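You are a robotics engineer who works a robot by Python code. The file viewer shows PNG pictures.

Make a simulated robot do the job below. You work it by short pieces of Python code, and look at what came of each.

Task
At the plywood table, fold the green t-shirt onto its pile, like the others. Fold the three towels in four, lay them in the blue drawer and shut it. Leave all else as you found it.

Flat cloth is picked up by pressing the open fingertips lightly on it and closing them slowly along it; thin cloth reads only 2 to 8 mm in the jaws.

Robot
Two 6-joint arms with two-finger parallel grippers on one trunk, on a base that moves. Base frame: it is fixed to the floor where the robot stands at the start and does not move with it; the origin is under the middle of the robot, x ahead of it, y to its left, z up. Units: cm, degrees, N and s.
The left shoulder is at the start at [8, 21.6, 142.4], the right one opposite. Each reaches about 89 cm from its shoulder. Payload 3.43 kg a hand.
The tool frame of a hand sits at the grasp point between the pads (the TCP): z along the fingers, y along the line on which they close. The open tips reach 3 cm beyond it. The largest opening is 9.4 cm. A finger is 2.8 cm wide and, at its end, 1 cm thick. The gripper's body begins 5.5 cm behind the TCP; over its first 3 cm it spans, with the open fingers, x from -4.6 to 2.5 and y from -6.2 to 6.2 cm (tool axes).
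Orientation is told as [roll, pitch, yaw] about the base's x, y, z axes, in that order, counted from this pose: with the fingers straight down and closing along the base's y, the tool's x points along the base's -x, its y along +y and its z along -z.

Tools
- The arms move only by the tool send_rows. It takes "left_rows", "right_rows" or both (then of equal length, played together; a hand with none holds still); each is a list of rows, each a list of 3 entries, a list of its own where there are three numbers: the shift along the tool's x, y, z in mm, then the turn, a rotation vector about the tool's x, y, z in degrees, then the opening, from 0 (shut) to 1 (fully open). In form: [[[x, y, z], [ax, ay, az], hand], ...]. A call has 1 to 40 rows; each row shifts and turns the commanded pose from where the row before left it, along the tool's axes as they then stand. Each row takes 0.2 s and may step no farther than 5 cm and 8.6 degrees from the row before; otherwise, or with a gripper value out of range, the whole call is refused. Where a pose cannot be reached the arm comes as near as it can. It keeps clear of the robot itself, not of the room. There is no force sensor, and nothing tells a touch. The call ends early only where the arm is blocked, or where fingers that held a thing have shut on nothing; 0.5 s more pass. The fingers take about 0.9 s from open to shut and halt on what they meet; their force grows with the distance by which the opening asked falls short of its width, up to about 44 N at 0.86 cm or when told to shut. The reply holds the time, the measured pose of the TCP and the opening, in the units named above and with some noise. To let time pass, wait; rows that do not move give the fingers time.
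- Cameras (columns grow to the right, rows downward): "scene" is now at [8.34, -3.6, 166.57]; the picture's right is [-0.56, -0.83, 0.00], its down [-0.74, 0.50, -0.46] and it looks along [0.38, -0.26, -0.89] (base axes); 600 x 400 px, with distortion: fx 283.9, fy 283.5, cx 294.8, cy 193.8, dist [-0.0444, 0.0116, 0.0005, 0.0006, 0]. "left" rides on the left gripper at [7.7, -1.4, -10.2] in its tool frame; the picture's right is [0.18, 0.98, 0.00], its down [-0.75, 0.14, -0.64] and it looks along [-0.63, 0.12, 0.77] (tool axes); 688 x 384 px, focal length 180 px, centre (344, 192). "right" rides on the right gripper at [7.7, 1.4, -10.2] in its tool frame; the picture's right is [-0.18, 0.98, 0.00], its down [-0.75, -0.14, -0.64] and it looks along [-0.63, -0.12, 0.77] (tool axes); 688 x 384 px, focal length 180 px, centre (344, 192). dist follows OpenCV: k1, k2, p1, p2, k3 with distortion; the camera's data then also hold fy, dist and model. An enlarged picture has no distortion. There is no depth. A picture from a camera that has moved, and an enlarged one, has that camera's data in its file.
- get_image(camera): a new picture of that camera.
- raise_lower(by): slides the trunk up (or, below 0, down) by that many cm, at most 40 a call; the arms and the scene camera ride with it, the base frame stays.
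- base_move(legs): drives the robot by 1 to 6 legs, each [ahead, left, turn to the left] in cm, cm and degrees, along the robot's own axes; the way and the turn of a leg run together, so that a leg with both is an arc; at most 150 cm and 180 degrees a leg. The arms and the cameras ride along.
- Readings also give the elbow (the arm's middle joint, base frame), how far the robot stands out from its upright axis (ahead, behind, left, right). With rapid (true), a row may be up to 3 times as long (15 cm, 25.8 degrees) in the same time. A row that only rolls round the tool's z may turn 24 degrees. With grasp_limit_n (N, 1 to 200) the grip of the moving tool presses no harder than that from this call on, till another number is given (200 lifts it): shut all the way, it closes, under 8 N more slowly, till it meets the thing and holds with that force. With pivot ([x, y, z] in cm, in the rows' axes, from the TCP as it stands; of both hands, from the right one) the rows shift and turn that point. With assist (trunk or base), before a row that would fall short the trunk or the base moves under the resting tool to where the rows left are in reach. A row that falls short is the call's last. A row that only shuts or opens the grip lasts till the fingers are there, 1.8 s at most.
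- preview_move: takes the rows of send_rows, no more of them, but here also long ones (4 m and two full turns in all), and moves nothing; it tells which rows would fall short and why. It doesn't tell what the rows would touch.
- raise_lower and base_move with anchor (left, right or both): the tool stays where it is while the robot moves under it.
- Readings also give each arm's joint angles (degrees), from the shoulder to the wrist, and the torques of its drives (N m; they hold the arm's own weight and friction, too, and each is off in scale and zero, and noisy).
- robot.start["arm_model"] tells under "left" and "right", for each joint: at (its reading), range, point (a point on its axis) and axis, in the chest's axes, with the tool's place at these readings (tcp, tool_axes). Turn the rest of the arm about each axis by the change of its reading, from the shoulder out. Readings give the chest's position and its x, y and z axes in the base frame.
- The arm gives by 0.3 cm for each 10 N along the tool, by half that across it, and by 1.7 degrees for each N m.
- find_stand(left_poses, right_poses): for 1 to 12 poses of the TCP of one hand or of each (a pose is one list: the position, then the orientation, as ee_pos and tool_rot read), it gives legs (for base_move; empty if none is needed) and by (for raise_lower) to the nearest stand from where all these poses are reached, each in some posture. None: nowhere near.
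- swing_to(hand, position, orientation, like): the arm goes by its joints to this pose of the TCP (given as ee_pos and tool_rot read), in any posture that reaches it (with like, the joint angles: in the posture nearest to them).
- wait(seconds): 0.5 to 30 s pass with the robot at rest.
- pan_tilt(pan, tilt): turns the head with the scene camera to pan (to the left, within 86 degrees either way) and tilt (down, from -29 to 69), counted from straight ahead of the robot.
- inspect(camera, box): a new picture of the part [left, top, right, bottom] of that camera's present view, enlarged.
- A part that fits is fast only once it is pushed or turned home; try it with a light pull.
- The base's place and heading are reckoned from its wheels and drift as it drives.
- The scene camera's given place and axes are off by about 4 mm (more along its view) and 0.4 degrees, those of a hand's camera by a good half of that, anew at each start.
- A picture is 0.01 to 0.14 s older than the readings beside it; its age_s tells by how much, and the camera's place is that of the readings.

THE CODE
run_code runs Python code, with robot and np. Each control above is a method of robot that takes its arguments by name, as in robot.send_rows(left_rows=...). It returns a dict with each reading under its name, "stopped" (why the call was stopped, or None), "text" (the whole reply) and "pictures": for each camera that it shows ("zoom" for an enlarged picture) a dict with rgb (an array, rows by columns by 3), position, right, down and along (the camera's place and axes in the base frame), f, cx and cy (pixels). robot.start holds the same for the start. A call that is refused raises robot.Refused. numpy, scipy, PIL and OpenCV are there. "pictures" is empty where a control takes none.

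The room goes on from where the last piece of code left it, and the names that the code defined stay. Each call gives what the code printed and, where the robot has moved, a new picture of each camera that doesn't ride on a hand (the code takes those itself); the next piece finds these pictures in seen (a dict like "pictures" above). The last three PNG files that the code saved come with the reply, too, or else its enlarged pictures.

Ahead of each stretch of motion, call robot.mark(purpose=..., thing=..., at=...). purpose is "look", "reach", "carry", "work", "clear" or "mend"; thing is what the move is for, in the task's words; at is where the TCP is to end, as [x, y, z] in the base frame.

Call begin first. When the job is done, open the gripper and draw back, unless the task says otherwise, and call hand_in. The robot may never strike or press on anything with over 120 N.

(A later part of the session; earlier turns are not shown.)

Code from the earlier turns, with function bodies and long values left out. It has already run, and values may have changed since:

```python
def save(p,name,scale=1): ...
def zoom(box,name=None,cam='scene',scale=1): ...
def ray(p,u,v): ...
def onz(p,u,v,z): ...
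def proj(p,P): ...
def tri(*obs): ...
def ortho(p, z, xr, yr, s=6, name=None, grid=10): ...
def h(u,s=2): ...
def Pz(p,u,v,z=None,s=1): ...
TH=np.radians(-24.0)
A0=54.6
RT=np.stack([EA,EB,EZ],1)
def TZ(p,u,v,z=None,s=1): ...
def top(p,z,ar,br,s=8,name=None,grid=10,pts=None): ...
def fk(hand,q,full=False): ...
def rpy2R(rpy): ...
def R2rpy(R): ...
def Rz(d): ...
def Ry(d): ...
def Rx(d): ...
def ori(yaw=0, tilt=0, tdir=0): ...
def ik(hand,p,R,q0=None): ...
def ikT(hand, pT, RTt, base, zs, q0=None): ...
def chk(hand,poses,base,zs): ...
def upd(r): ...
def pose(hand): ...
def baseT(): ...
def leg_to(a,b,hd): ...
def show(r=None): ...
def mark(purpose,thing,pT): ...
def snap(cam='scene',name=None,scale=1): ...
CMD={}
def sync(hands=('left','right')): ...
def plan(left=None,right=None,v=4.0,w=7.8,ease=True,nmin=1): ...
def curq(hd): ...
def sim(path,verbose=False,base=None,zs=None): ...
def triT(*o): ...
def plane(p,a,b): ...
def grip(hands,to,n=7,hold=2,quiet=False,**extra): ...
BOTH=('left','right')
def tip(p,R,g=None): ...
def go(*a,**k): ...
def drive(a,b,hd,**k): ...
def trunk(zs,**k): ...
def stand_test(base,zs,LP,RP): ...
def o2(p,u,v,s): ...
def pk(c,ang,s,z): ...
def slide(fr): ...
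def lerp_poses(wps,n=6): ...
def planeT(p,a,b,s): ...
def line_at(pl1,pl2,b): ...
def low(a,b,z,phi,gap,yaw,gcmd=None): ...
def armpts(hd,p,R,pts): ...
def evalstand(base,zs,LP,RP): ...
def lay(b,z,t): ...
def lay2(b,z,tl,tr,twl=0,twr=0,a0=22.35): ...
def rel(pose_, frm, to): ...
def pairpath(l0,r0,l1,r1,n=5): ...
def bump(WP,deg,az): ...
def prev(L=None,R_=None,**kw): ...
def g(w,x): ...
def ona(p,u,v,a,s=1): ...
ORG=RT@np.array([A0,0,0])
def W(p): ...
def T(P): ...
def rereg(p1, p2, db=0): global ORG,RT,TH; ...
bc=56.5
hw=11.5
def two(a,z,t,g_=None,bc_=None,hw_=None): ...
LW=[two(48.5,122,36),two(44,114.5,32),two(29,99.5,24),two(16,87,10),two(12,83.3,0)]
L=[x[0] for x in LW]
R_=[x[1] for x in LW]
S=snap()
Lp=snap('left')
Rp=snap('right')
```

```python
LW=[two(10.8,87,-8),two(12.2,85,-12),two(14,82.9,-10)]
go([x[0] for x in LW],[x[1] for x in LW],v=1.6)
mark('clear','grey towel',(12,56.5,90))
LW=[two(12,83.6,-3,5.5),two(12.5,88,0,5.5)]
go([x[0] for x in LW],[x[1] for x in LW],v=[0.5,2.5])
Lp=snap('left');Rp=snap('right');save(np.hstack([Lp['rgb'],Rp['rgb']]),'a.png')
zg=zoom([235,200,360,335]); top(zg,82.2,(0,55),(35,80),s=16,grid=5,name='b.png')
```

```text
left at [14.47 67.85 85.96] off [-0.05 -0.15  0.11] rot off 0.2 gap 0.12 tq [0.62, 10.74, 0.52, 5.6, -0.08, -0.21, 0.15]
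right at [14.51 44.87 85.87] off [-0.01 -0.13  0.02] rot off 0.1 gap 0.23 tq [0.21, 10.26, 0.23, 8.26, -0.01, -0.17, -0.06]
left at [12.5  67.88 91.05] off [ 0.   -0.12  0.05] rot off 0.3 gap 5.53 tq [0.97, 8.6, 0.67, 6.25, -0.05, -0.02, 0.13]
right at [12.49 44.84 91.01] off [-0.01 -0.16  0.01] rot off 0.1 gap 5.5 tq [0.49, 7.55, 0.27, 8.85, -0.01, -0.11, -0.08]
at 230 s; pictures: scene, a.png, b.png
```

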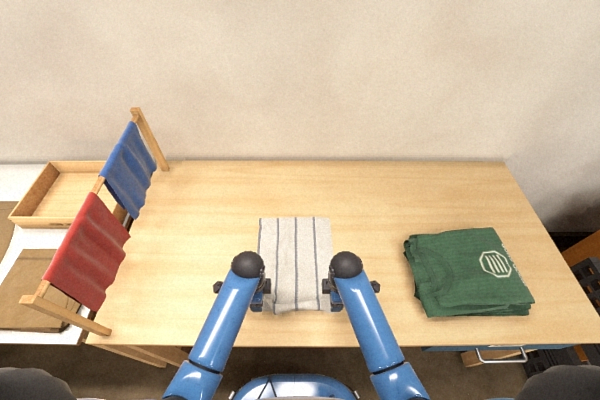

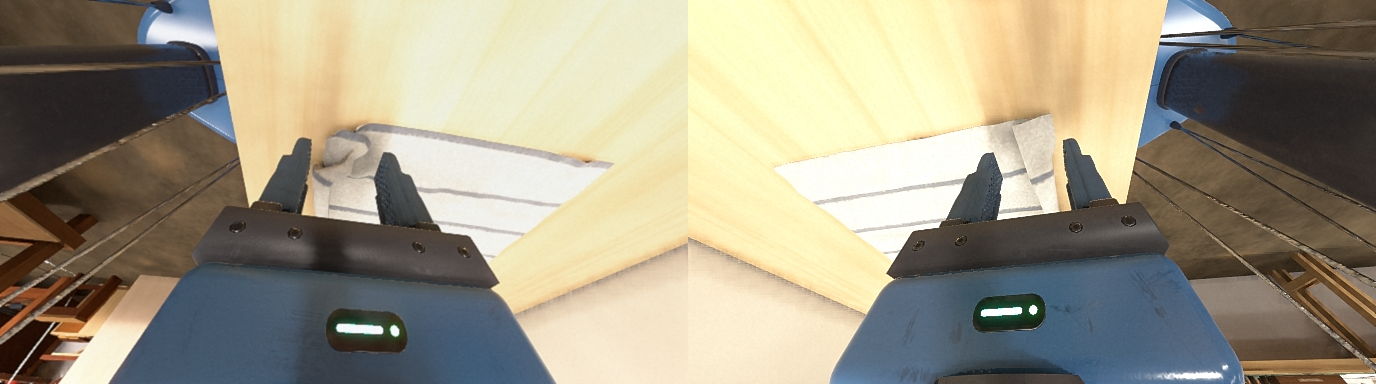

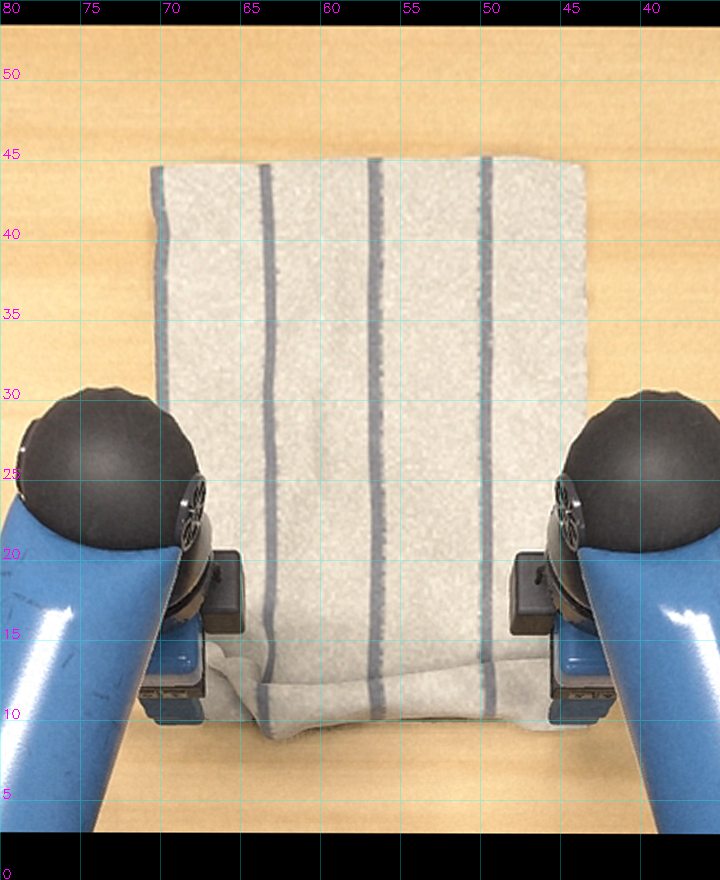

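```python
zr=zoom([295,85,400,175],'b.png',cam='right',scale=1.4)
zl=zoom([295,95,400,185],'c.png',cam='left',scale=1.4)
a=top(zl,82.4,(4,24),(58,76),s=30,grid=2);b=top(zr,82.4,(4,24),(38,56),s=30,grid=2)
save(np.hstack([a,b]),'a.png')
```

```text
at 230 s; pictures: b.png, c.png, a.png
```

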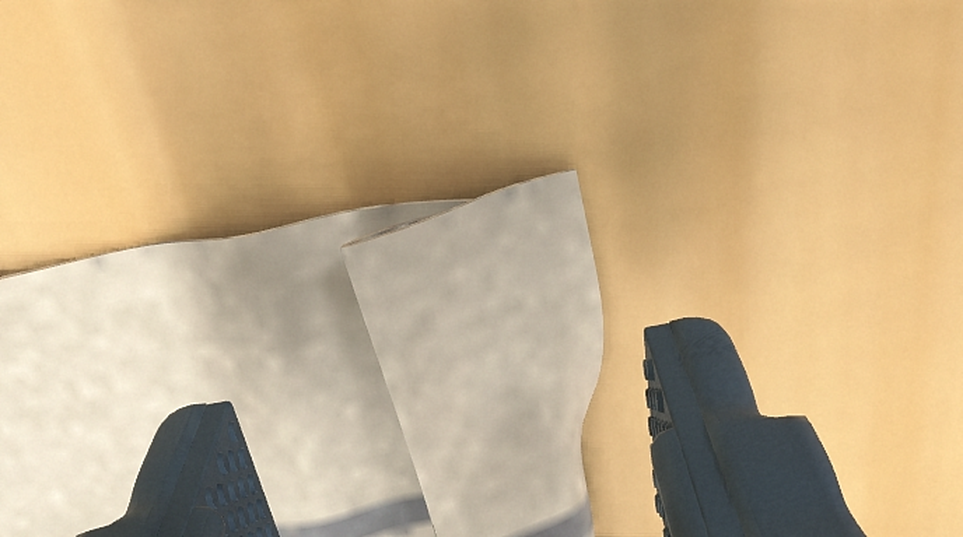

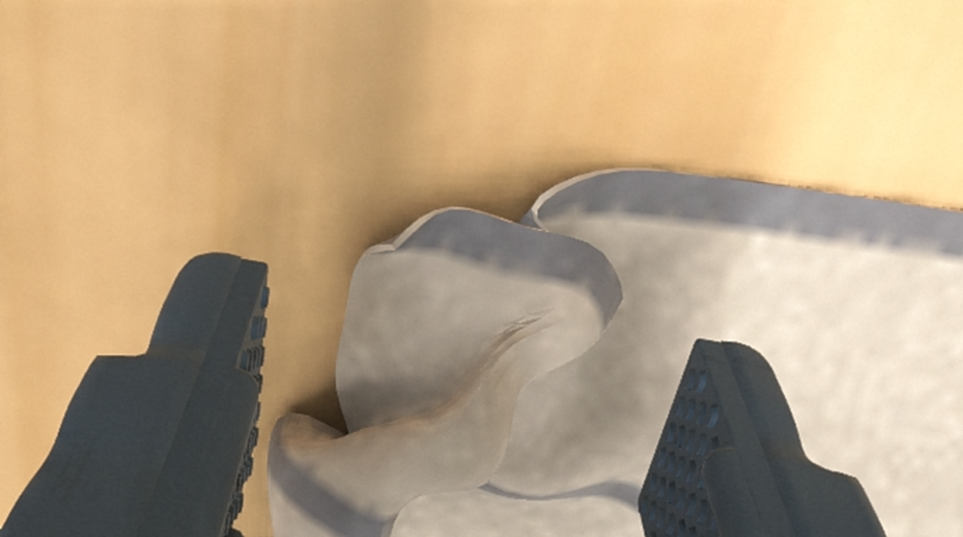

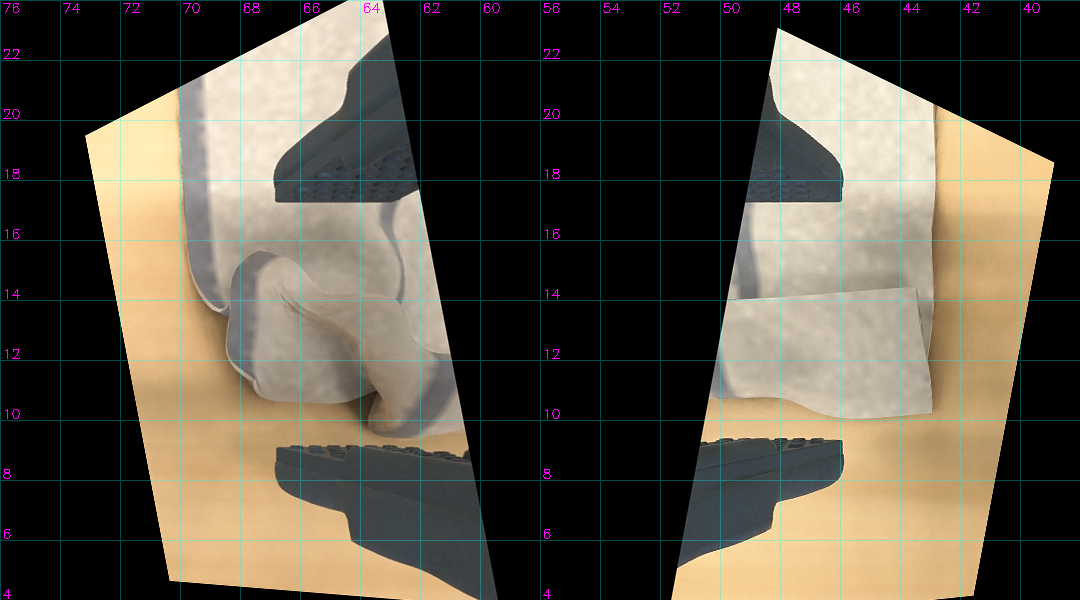

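```python
mark('reach','grey towel: middle line',(23.7,56.7,85.2))
L=[tip((21,68.1,87),ori(-90),5.6),tip((23.5,68.1,84.5),ori(-90)),tip((23.5,68.1,81.8),ori(-90))]
R_=[tip((21,45.2,87),ori(90),5.6),tip((23.85,45.2,84.5),ori(90)),tip((23.85,45.2,81.8),ori(90))]
go(L,R_,v=[3.5,2.5,1.2])
mark('work','grey towel: first fold',(20,56,108))
grip(BOTH,0,n=10,hold=1)
Lp=snap('left');Rp=snap('right');save(np.hstack([Lp['rgb'],Rp['rgb']]),'a.png')
zg=zoom([235,200,360,335]); top(zg,82.2,(0,55),(35,80),s=12,grid=5,name='b.png')
```

```text
left at [23.44 67.98 85.14] off [-0.06 -0.12  0.34] rot off 0.2 gap 5.53 tq [0.26, 10.86, 0.59, 3.89, 0.03, 0.15, 0.2]
right at [23.84 45.05 85.17] off [-0.01 -0.15  0.37] rot off 0.3 gap 5.53 tq [-0.05, 10.68, 0.21, 5.95, 0.05, 0.49, -0.07]
{'left': (0.23, array([-0.01, -0.16,  0.34])), 'right': (0.25, array([ 0.11, -0.09,  0.37]))} t 240.8
at 241 s; pictures: scene, a.png, b.png
```

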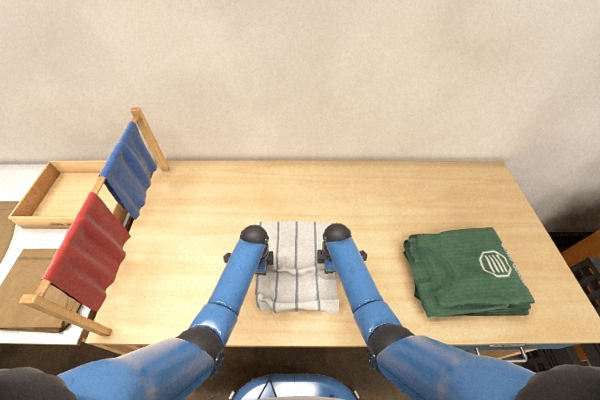

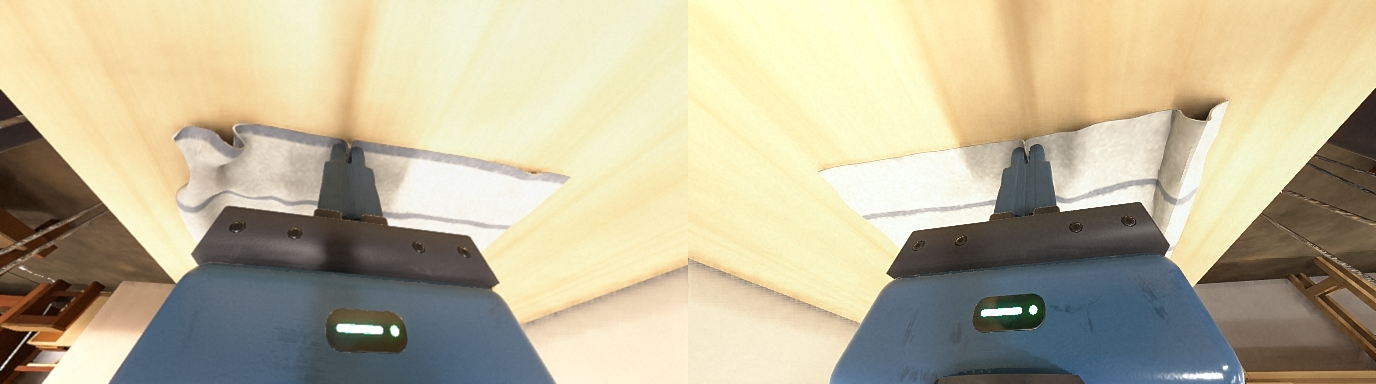

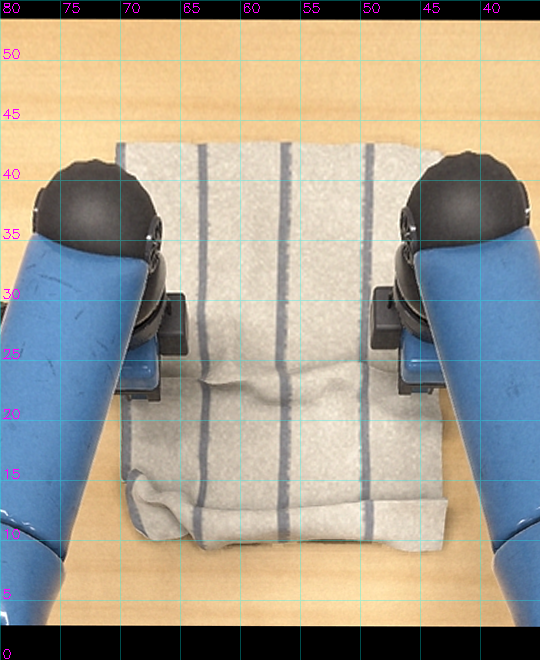

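```python
bc=56.65;hw=11.5
LW=[two(24,92,3),two(26,106,18)]
go([x[0] for x in LW],[x[1] for x in LW],v=3.8)
Lp=snap('left');Rp=snap('right')
zl=zoom([200,10,420,190],'a.png',cam='left',scale=1.3);zr=zoom([270,10,490,190],'b.png',cam='right',scale=1.3)
zg=zoom([240,190,360,290],'c.png',scale=1.5)
```

```text
left at [ 25.02  67.98 109.  ] off [-0.06 -0.17  0.15] rot off 0.3 gap 0.23 tq [0.59, 13.06, 0.67, 6.48, -0.26, 0.29, 0.16]
right at [ 25.03  44.99 108.88] off [-0.05 -0.16  0.03] rot off 0.2 gap 0.25 tq [0.07, 12.61, 0.24, 8.91, -0.15, 0.45, -0.02]
at 245 s; pictures: scene, a.png, b.png, c.png
```

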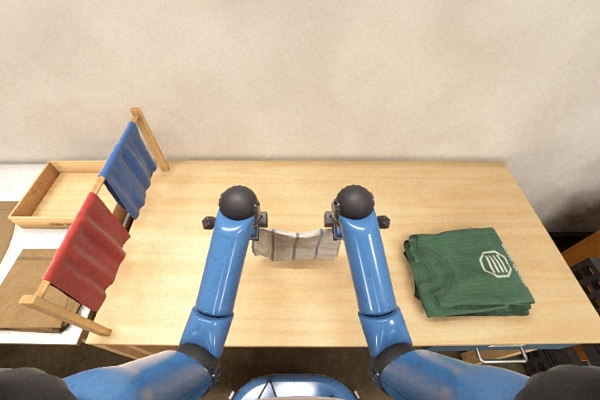

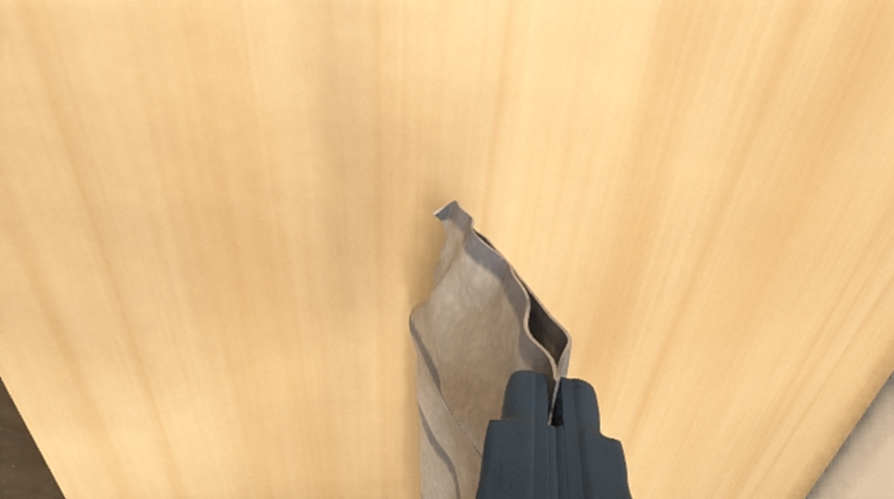

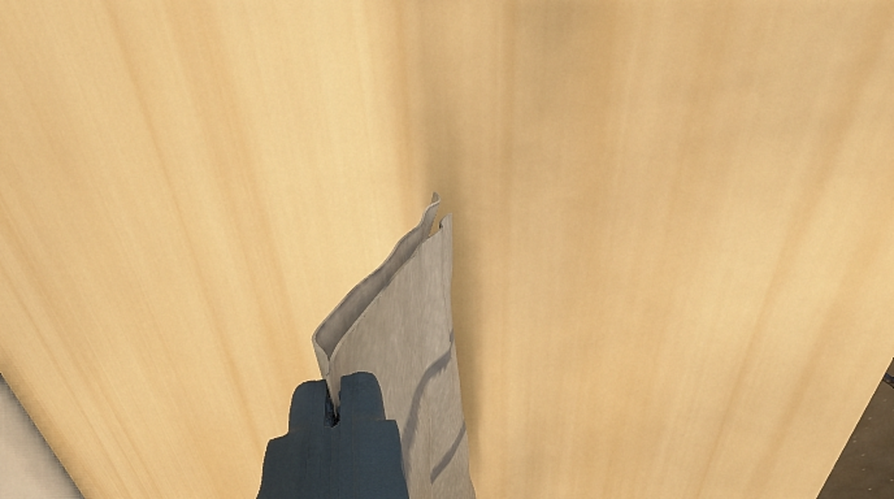

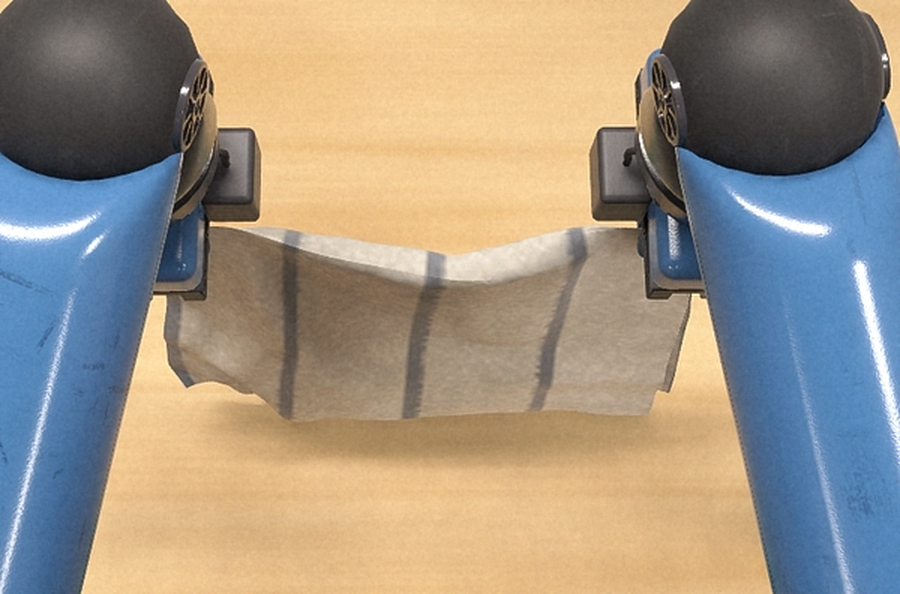

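```python
print('near leaf R',triT(o2(zg,650,415,1.5),o2(zr,452,213,1.3)),'far leaf R',triT(o2(zg,669,393,1.5),o2(zr,434,192,1.3)),'L',triT(o2(zg,187,387,1.5),o2(zl,434,213,1.3)))
def pair(c,z,ang,w,t=0,g_=None,tdir=None):
    # hands on a line at azimuth ang (from right hand to left), fingers closing across it, leaning t along the 'forward' normal
    u=np.array([np.cos(np.radians(ang)),np.sin(np.radians(ang))]); f=ang-90; td=f if tdir is None else tdir
    c=np.array(c,float)
    return tip((*(c+u*w),z),ori(f-90,t,td),g_),tip((*(c-u*w),z),ori(f+90,t,td),g_)
def LR(ws): return [x[0] for x in ws],[x[1] for x in ws]
def dirv(a): return np.array([np.cos(np.radians(a)),np.sin(np.radians(a))])
cF=np.array([22,56]); f=dirv(45)
ws=[pair((27.5,60.5),106,112,11.9,22,tdir=10),pair(cF+f*10.5,105,135,11.9,22,tdir=15),pair(cF+f*10,100.3,135,11.9,20,tdir=20),pair(cF+f*1,91.5,135,11.9,25,tdir=35),pair(cF-f*7.5,84,135,11.9,35)]
go(*LR(ws),dry=True,v=2.6)
print(evalstand(baseT(),149,*LR(ws))[:2])
```

```text
near leaf R (array([25.84, 43.87, 85.39]), [0.21, 0.21]) far leaf R (array([26.78, 42.68, 86.01]), [0.07, 0.07]) L (array([25.19, 69.74, 89.82]), [0.18, 0.18])
left rows 19 worst 0.00 qmin [ -60.   -8.   81.  -34. -106.  -77.] qmax [-14.   9. 124.  -5. -89.  18.] max dq 7.0 elbow zmin 112 amax -9
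right rows 19 worst 0.00 qmin [ -20.   -1.   78.   -5. -106. -150.] qmax [  4.  27. 114.  30. -59. -77.] max dq 7.0 elbow zmin 113 amax 0
arm-arm axis distance min 16.5
preview: left hand would fall short: row 19 (row 19: the arm would meet the robot's body; short by 0.3 cm and 0.0 degrees; no clear posture reaches the last pose from here; it does with the base -7.1 cm ahead and 7.1 to the left; it does with the tool turned by [-5.0, 14.0, 0.0] degrees about the base axes; with assist the robot looks for a place from which the rows are in reach)
(np.float64(0.0), np.float64(7.0))
at 245 s; pictures: scene
```

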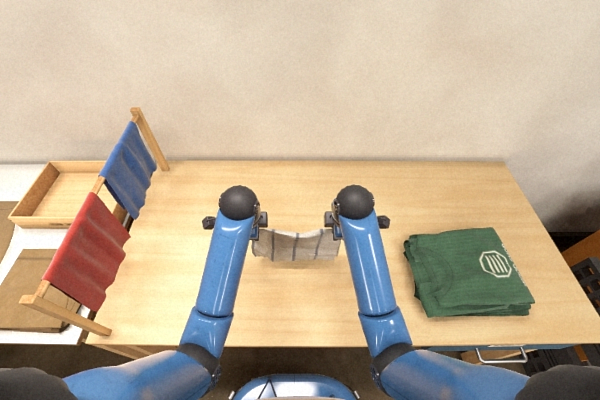

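```python
cF=np.array([25,57])
ws=[pair((29.5,61),106,112,11.9,22,tdir=10),pair(cF+f*11,104,135,11.9,22,tdir=15),pair(cF+f*9,100,135,11.9,20,tdir=20),pair(cF+f*0.3,91.3,135,11.9,20,tdir=30),pair(cF-f*8,83.6,135,11.9,22)]
go(*LR(ws),dry=True,v=2.6)
go(*LR(ws),v=2.6)
Lp=snap('left');Rp=snap('right');save(np.hstack([Lp['rgb'],Rp['rgb']]),'a.png')
zg=zoom([235,200,360,335],'b.png',scale=1.5)
```

```text
left rows 20 worst 0.00 qmin [ -47.   -5.   86.  -22. -106.  -77.] qmax [-12.   9. 119.  -5. -85.   5.] max dq 6.0 elbow zmin 112 amax -9
right rows 20 worst 0.00 qmin [ -21.    8.   72.   -5. -106. -137.] qmax [ -2.  33. 114.  16. -66. -77.] max dq 8.0 elbow zmin 114 amax 3
arm-arm axis distance min 18.0
preview: every row is in reach
left at [10.11 58.84 86.48] off [-0.03 -0.13  0.1 ] rot off 0.2 gap 0.23 tq [1.09, 8.92, 0.64, 6.62, -0.48, -0.14, 0.12]
right at [26.9  42.02 86.41] off [-0.06 -0.11  0.03] rot off 0.4 gap 0.25 tq [-0.35, 11.61, 0.23, 9.67, 0.13, 0.36, -0.02]
at 249 s; pictures: scene, a.png, b.png
```

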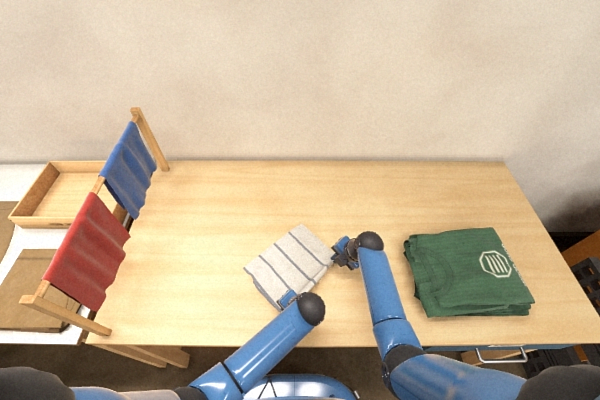

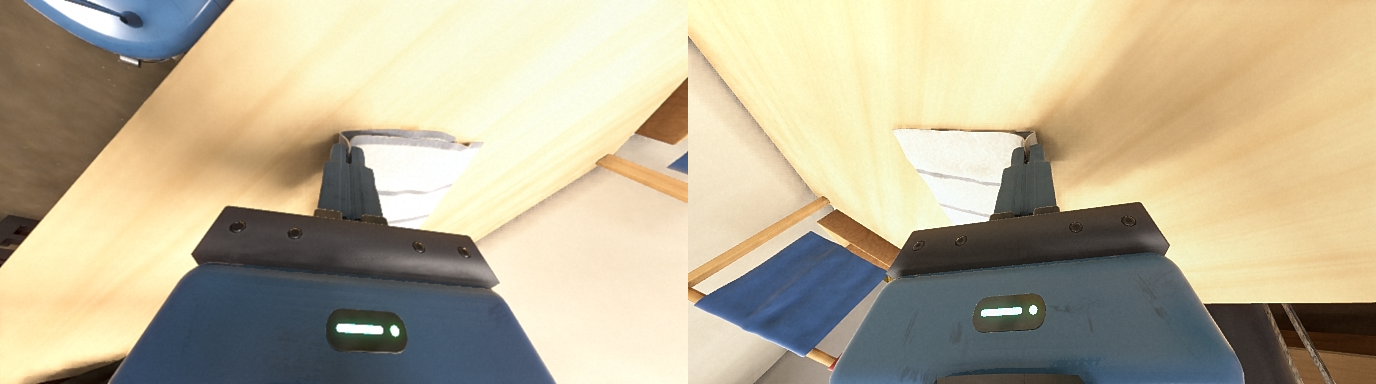

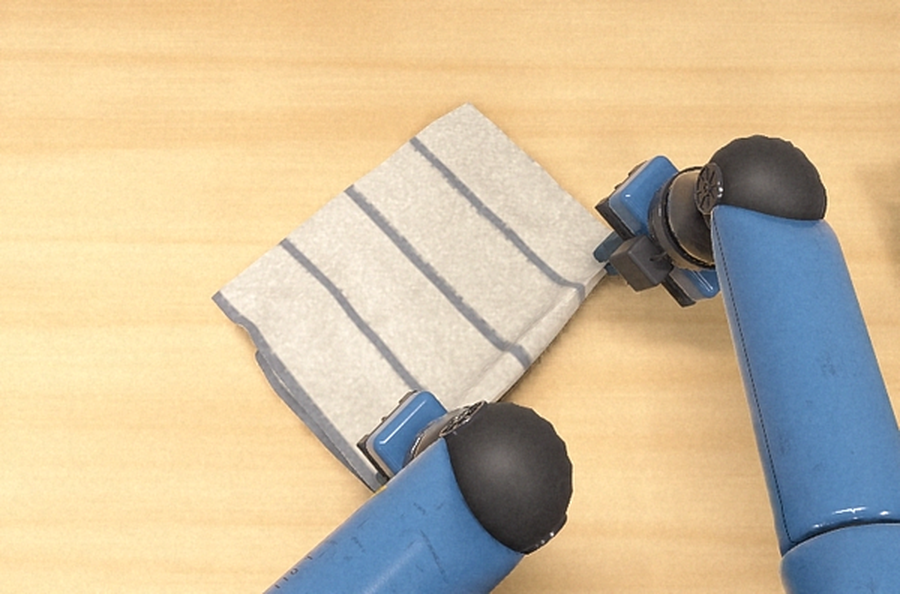

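```python
mark('clear','grey towel',(18,50,98))
ws=[pair(cF-f*9.6,83.9,135,11.9,22,4),pair(cF-f*11,88,135,11.9,20,4)]
L,R_=LR(ws)
c=baseT()
L+= [tip((10,70,100),ori(-70,15),4)]; R_+=[tip((24,37,100),ori(100,40),3.6)]
go(L,R_,v=[0.6,3,4])
zg=zoom([235,200,360,335],'b.png',scale=1.5)
top(zg,82.4,(0,48),(35,80),s=14,grid=5,name='a.png')
mark('reach','blue drawer handle',(-4.5,-9,73.5))
drive(-68,11,0); trunk(132)
S=snap()
zh=zoom([300,170,420,260],'c.png',scale=1.5)
```

```text
left at [  9.11  69.85 102.93] off [-0.11 -0.15  0.03] rot off 0.3 gap 4.0 tq [0.96, 4.55, 0.56, 6.49, -0.14, 0.23, 0.15]
right at [ 22.01  36.92 102.27] off [-0.06 -0.08 -0.03] rot off 0.3 gap 3.65 tq [0.73, 5.31, 0.2, 10.53, 0.01, 1.0, -0.12]
base [-68.5  11.   -0. ]
zs 132.03
at 260 s; pictures: scene, b.png, a.png, c.png
```

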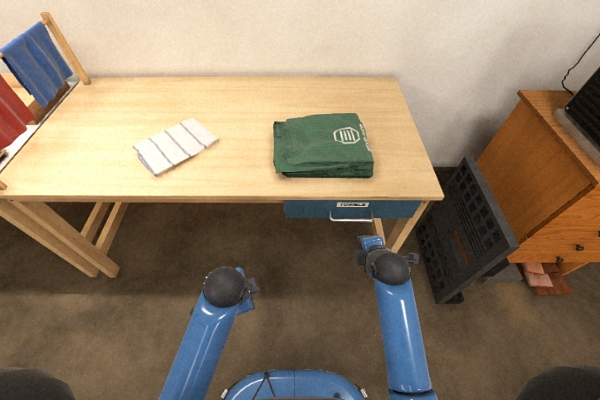

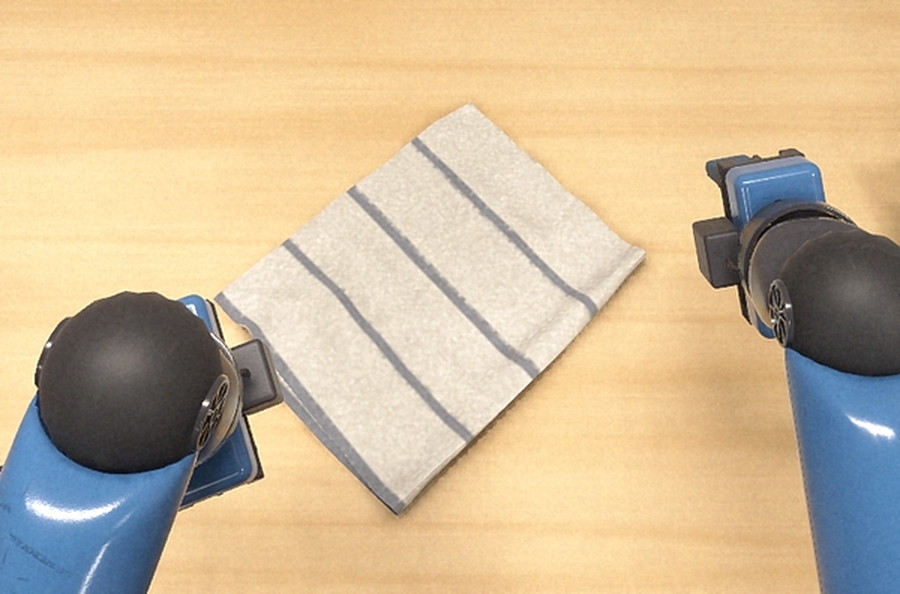

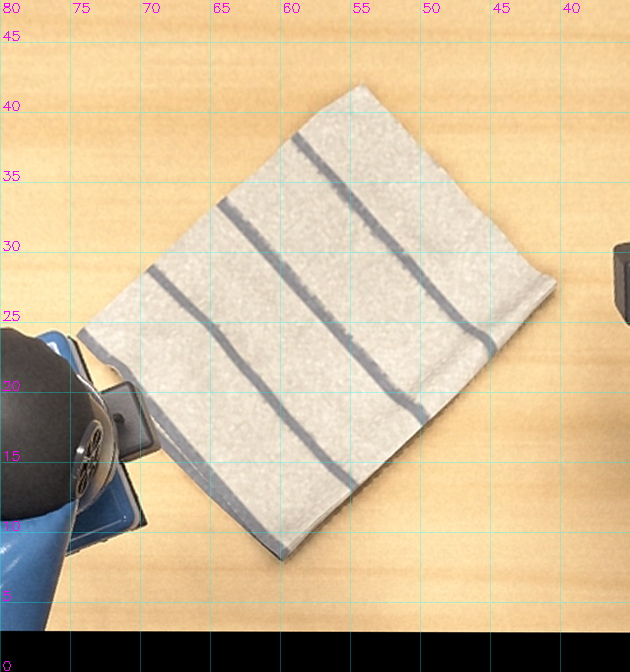

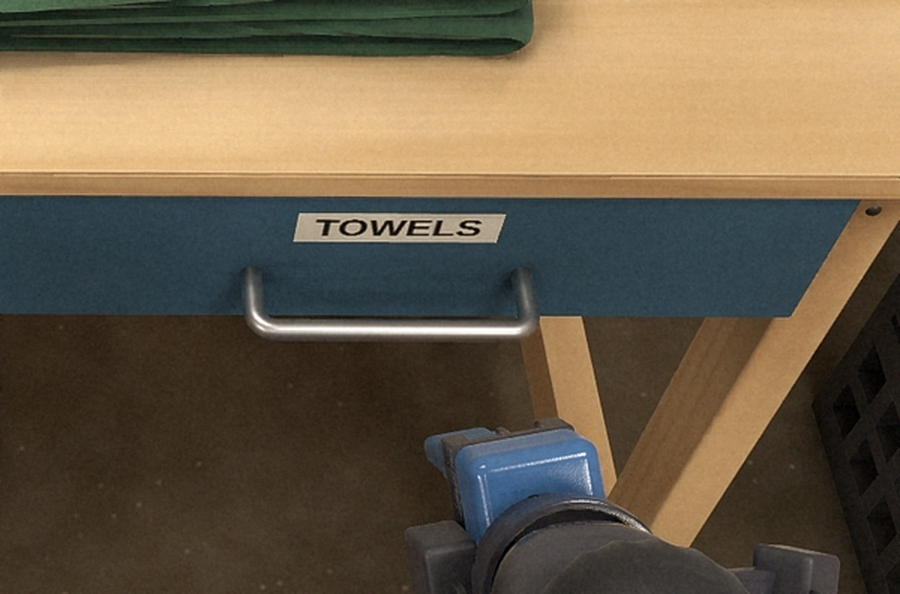

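```python
ze=zoom([60,150,450,240])
e1=TZ(zh,0,173,82,1.5);e2=TZ(zh,895,175,82,1.5); print(e1,e2)
top(ze,82,(-8,8),(-45,95),s=8,grid=5,name='a.png')
print('bar',TZ(zh,262,328,72.9,1.5),TZ(zh,528,329,72.9,1.5),'posts',TZ(zh,252,272,72.9,1.5),TZ(zh,522,272,72.9,1.5))
```

```text
[-0.2 12.2 82. ] [ -0.4 -33.7  82. ]
bar [-3.8 -1.9 72.9] [ -3.9 -16.2  72.9] posts [-0.1 -1.7 72.9] [ -0.2 -16.6  72.9]
at 260 s; pictures: a.png
```

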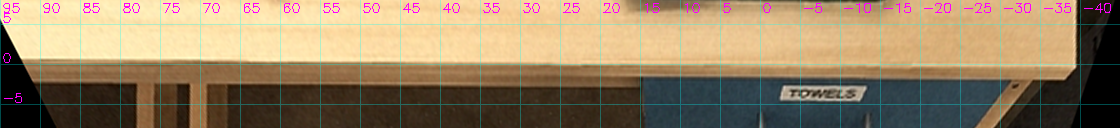

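```python
rereg((0.5,92),(-0.4,-34))
RH=ori(90,70); dH=RH[:,2]
bar=np.array([-3.6,-9.0,72.9])
R_=[tip(bar-dH*12+[0,0,2],ori(90,62),3.6),tip(bar-dH*5.5,RH,3.6)]
go(None,R_,dry=True)
stand_test(baseT(),132,[CMD['left']]*3,[tip(bar+dH*1.6+[x,0,0],RH) for x in (0,-15,-30)])
go(None,R_)
zr=zoom([200,0,480,230],'a.png',cam='right',scale=1.5)
zh=zoom([310,185,400,245],'b.png',scale=1.5)
```

```text
turn -0.41 base [-68.4  10.5   0.4]
right rows 6 worst 0.00 qmin [ -4. -17.  79. -50. -66. -96.] qmax [ -4.  -6. 119.  -2.  -5. -39.] max dq 27.0 elbow zmin 96 amax -60
preview: every row is in reach
  left 0 [-33.6  23.8  86.1] err 0.0 [ -21.  -17.  131.   -5. -100.  -50.]
  left 1 [-33.6  23.8  86.1] err 0.0 [ -21.  -17.  131.   -5. -100.  -50.]
  left 2 [-33.6  23.8  86.1] err 0.0 [ -21.  -17.  131.   -5. -100.  -50.]
left rows 2 worst 0.00 qmin [ -21.  -17.  131.   -5. -100.  -50.] qmax [ -21.  -17.  131.   -5. -100.  -50.] max dq 0.0 elbow zmin 96 amax -67
  right 0 [-4.9 -9.  73.4] err 0.0 [  -3.    8.   58.   38.    5. -127.]
  right 1 [-19.9  -9.   73.4] err 0.0 [  -5.  -16.   83.   60.    6. -148.]
  right 2 [-34.9  -9.   73.4] err 0.0 [ -18.  -36.   94.   57.   20. -139.]
right rows 2 worst 0.00 qmin [ -18.  -36.   58.   38.    5. -148.] qmax [  -3.    8.   94.   60.   20. -127.] max dq 25.0 elbow zmin 96 amax -52
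arm-arm axis distance min 33.3
right at [-11.63  -8.95  75.86] off [-0.04  0.05  0.05] rot off 0.2 gap 3.65 tq [-0.37, 7.3, 0.26, 10.23, -0.07, 1.08, -0.07]
at 262 s; pictures: scene, a.png, b.png
```

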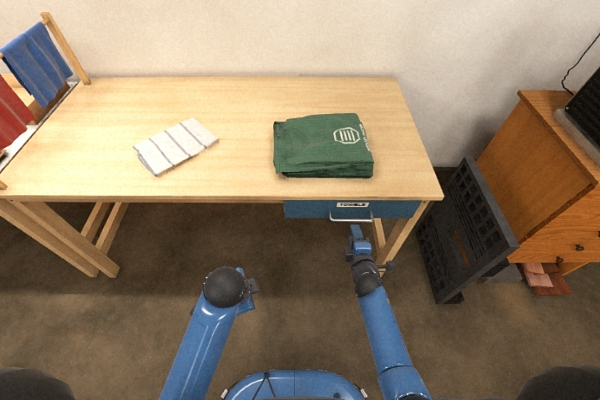

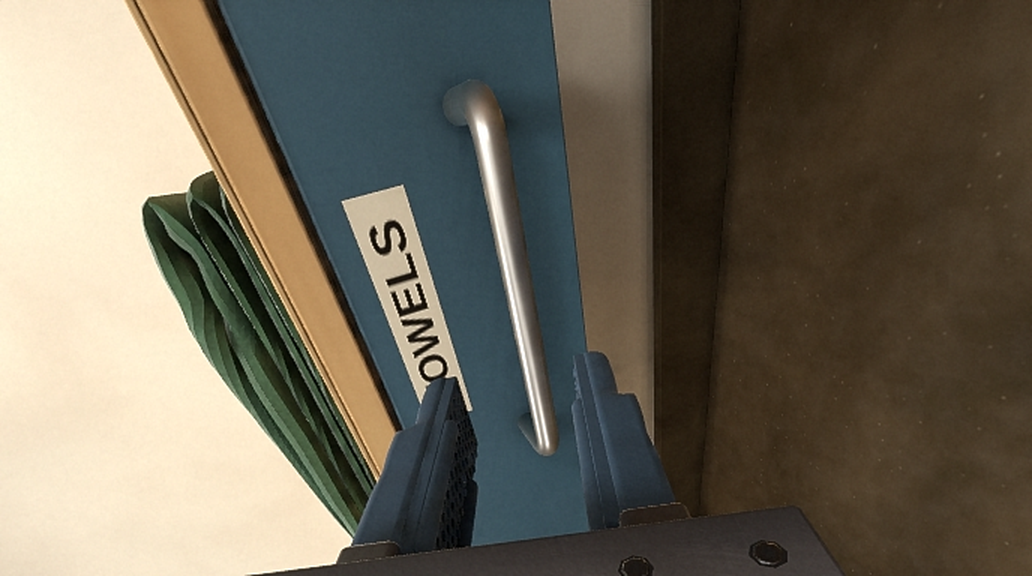

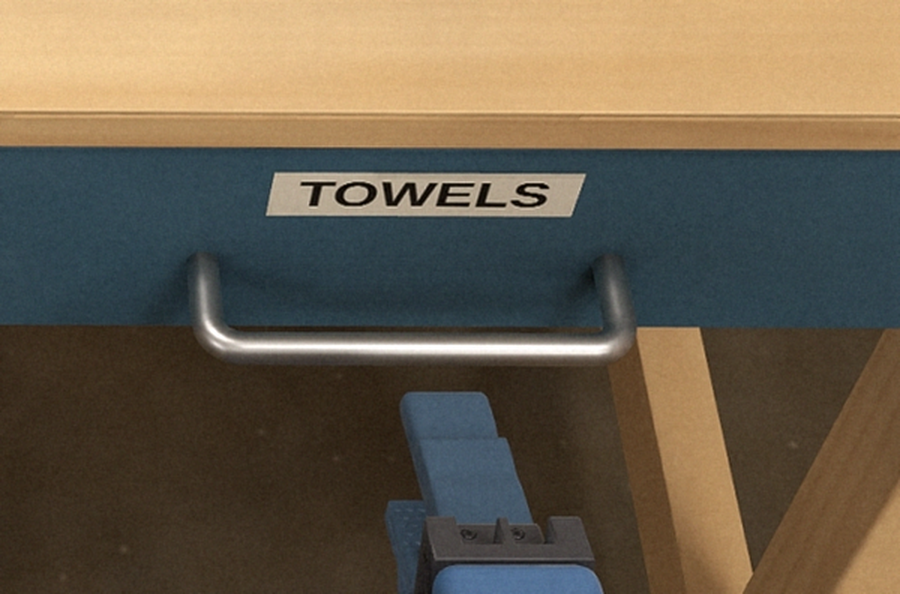

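```python
pl1=planeT(zh,(240,347),(600,349),1.5);pl2=planeT(zr,(489,130),(545,440),1.5)
bar=line_at(pl1,pl2,-9.2); print('bar',bar)
print('label BR',triT(o2(zh,571,217,1.5),o2(zr,404,184,1.5)))
RH=ori(90,52); dH=RH[:,2]
R_=[tip(bar-dH*3.5,ori(90,56),3.3),tip(bar+dH*1.5,RH,3.3)]
go(None,R_,dry=True,v=1.5)
stand_test(baseT(),132,[CMD['left']]*5,[tip(bar+dH*1.5+[x,0,0],RH) for x in (0,-10,-20,-26,-32)])
```

```text
bar [-3.79 -9.2  72.97]
label BR (array([  0.28, -14.87,  75.5 ]), [0.23, 0.23])
right rows 7 worst 0.00 qmin [ -4.  -6.  70. -50. -28. -84.] qmax [ -2.   8.  83.  -5.  -5. -39.] max dq 30.0 elbow zmin 96 amax -51
preview: every row is in reach
  left 0 [-33.6  23.8  86.1] err 0.0 [ -21.  -17.  131.   -5. -100.  -50.]
  left 1 [-33.6  23.8  86.1] err 0.0 [ -21.  -17.  131.   -5. -100.  -50.]
  left 2 [-33.6  23.8  86.1] err 0.0 [ -21.  -17.  131.   -5. -100.  -50.]
  left 3 [-33.6  23.8  86.1] err 0.0 [ -21.  -17.  131.   -5. -100.  -50.]
  left 4 [-33.6  23.8  86.1] err 0.0 [ -21.  -17.  131.   -5. -100.  -50.]
left rows 4 worst 0.00 qmin [ -21.  -17.  131.   -5. -100.  -50.] qmax [ -21.  -17.  131.   -5. -100.  -50.] max dq 0.0 elbow zmin 96 amax -67
  right 0 [-5.  -9.2 73.9] err 0.0 [ -2.   8.  70.  -5. -26. -84.]
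  right 1 [-15.   -9.2  73.9] err 0.0 [ -3.  -8.  88.  -6. -28. -83.]
  right 2 [-25.   -9.2  73.9] err 0.0 [ -5. -23. 100. -10. -25. -78.]
  right 3 [-31.   -9.2  73.9] err 0.0 [ -7. -32. 105. -16. -22. -70.]
  right 4 [-37.   -9.2  73.9] err 0.0 [-14. -40. 108. -35. -20. -48.]
right rows 4 worst 0.00 qmin [-14. -40.  70. -35. -28. -84.] qmax [ -2.   8. 108.  -5. -20. -48.] max dq 22.0 elbow zmin 96 amax -51
arm-arm axis distance min 33.1
at 262 s; pictures: scene
```

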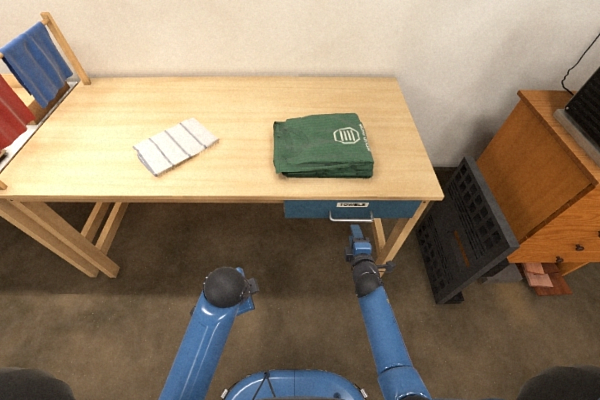

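```python
go(None,R_,v=1.5)
grip(('right',),0,n=3,hold=1)
mark('work','blue drawer: open it',bar+[-27,0,1])
go(None,[tip(bar+dH*1.5+[-2,0,0],RH),tip(bar+dH*1.5+[-14,0,0],RH)],v=[1,2])
zoom([260,170,450,300],'a.png',scale=1.5)
```

```text
right at [-5.03 -9.21 73.86] off [-0.06 -0.01 -0.03] rot off 0.2 gap 3.35 tq [0.37, 12.61, 0.27, 9.82, -0.02, 1.44, -0.12]
{'right': (1.18, array([ 0.11, -0.02,  0.16]))} t 265.2
right at [-18.55  -9.14  74.04] off [0.42 0.06 0.15] rot off 0.5 gap 1.18 tq [0.22, -2.97, 0.22, 5.16, 0.21, -1.46, -0.22]
at 267 s; pictures: scene, a.png
```

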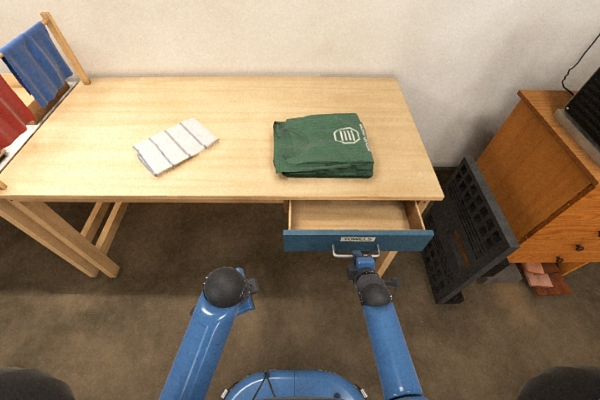

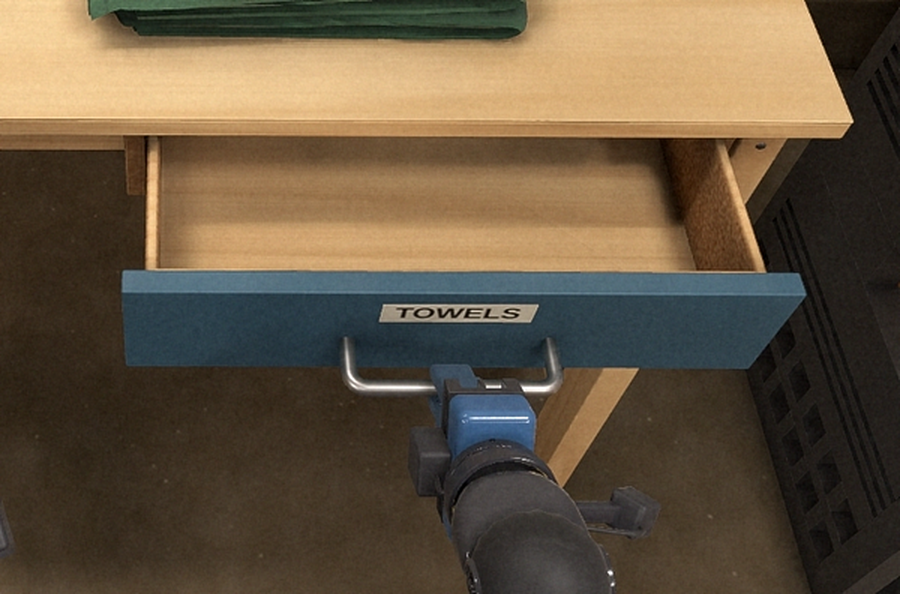

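```python
for x in (-22,-26):
    go(None,[tip(bar+dH*1.5+[x,0,0],RH)],v=2)
    if (pose('right')[0]-CMD['right'][0])[0]>0.8: print('stop met'); break
zd=zoom([260,170,470,330],'a.png',scale=1.7)
```

```text
right at [-26.49  -9.1   74.04] off [0.48 0.1  0.15] rot off 0.6 gap 1.18 tq [1.14, -6.57, 0.23, 5.17, -0.11, -1.21, -0.08]
right at [-30.61  -9.08  74.05] off [0.36 0.12 0.16] rot off 0.6 gap 1.18 tq [2.47, -7.56, 0.24, 5.09, -0.5, -1.47, 0.06]
at 270 s; pictures: scene, a.png
```

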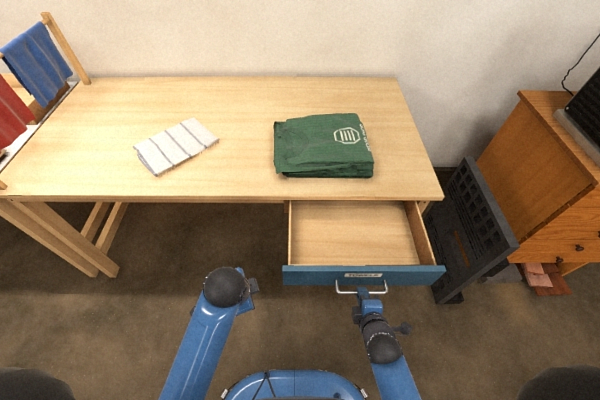

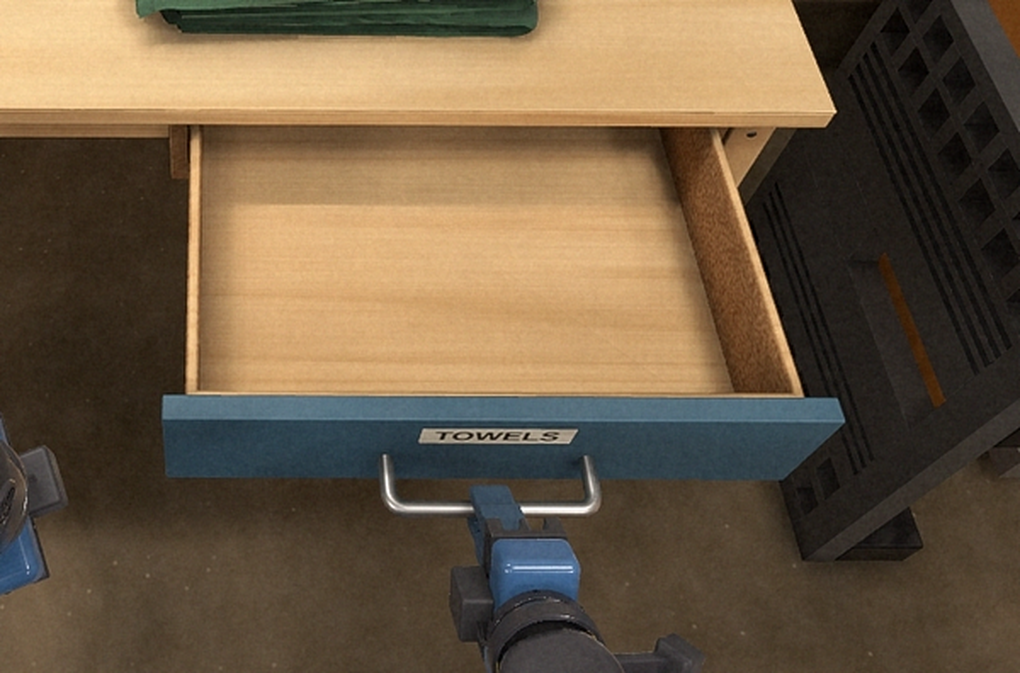

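```python
afront=0.28-25.6
print('front face', ona(zd,163,419,afront,1.7),ona(zd,845,421,afront,1.7),ona(zd,166,476,afront,1.7),ona(zd,779,479,afront,1.7))
ztop=ona(zd,163,419,afront,1.7)[2]
print('front back edge',TZ(zd,163,396,ztop,1.7),TZ(zd,838,398,ztop,1.7))
for z in (78.5,77.5): print(z,'right wall inner top',TZ(zd,713,130,z,1.7),TZ(zd,794,393,z,1.7),'left inner',TZ(zd,203,130,z,1.7),TZ(zd,198,388,z,1.7))
for z in (66,67,68,69): print(z,'floor right',TZ(zd,662,135,z,1.7),TZ(zd,734,391,z,1.7))
```

```text
front face [-25.3  14.7  79.3] [-25.3 -32.9  79.5] [-25.3  14.8  68.3] [-25.3 -32.6  68.2]
front back edge [-23.6  14.7  79.3] [-23.5 -33.1  79.3]
78.5 right wall inner top [  0.7 -30.8  78.5] [-22.8 -30.5  78.5] left inner [ 0.5 12.2 78.5] [-22.6  12.3  78.5]
77.5 right wall inner top [  1.4 -31.3  77.5] [-22.4 -31.   77.5] left inner [ 1.2 12.2 77.5] [-22.2  12.3  77.5]
66 floor right [  9.3 -32.3  66. ] [-17.1 -32.2  66. ]
67 floor right [  8.6 -31.8  67. ] [-17.5 -31.7  67. ]
68 floor right [  7.8 -31.3  68. ] [-18.  -31.2  68. ]
69 floor right [  7.1 -30.8  69. ] [-18.4 -30.7  69. ]
at 270 s; pictures: none, as the robot has not moved
```

```python
go(None,[tip(bar+dH*1.5+[-30,0,0],RH)],v=1.5)
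p,R=pose('right'); pull=(bar+dH*1.5-3*dH)[0]+0.1-p[0]; print('pulled',pull)
mark('clear','blue drawer handle',(-38,-8,92))
tp=p+3*R[:,2]
R_=[tip(tp,RH,3.3),tip(tp-dH*4,RH,3.3),tip(tp+[-3,0,10],ori(95,35),4.5),tip((-30,-4,96),ori(60,15),5.6)]
go(None,R_,dry=True,v=[0.3,2,3.5,4])
```

```text
right at [-34.49  -9.07  74.05] off [0.48 0.13 0.16] rot off 0.6 gap 1.18 tq [2.08, -10.29, 0.23, 4.04, -0.39, -2.01, 0.08]
pulled 29.61791399526694
  right 12 [-31.6  -4.8  97.8] err 2.2 [ -15.  -10.  145.   -6. -115.  -51.]
  right 13 [-30.8  -4.   98.9] err 3.5 [ -16.   -9.  145.   -5. -115.  -47.]
right rows 13 worst 3.49 qmin [ -16.  -43.  107.  -33. -115.  -84.] qmax [ -9.  -9. 146.  -5. -20. -47.] max dq 18.0 elbow zmin 96 amax -62
preview: right hand would fall short: row 12, 13 (row 12: joint 3, 5 at its end (1 is at the shoulder); short by 2.3 cm and 5.0 degrees; the last pose is in reach with the trunk moved by 10.0 cm; with assist the robot looks for a place from which the rows are in reach)
at 271 s; pictures: scene
```

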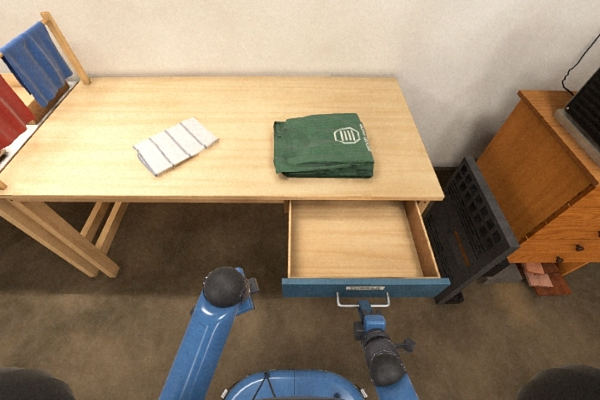

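```python
R_=[tip(tp,RH,3.3),tip(tp-dH*4,RH,3.3),tip(tp+[-3.5,0,8],ori(85,35),4.5),tip((-31,-4,87),ori(55,15),5.6)]
go(None,R_,v=[0.3,2,3.5,4])
mark('reach','grey towel: middle stripe',(25,57,85.3))
trunk(143); drive(-31,54,0)
zg=zoom([225,170,365,300],'b.png',scale=1.5)
top(zg,82.4,(0,48),(35,80),s=16,grid=5,name='a.png')
```

```text
right at [-31.86  -3.96  89.93] off [-0.09  0.04  0.03] rot off 0.2 gap 5.47 tq [0.78, 3.98, 0.29, 8.98, -0.02, 0.55, -0.12]
zs 142.94
base [-32.3  54.7  -0.3]
at 279 s; pictures: scene, b.png, a.png
```

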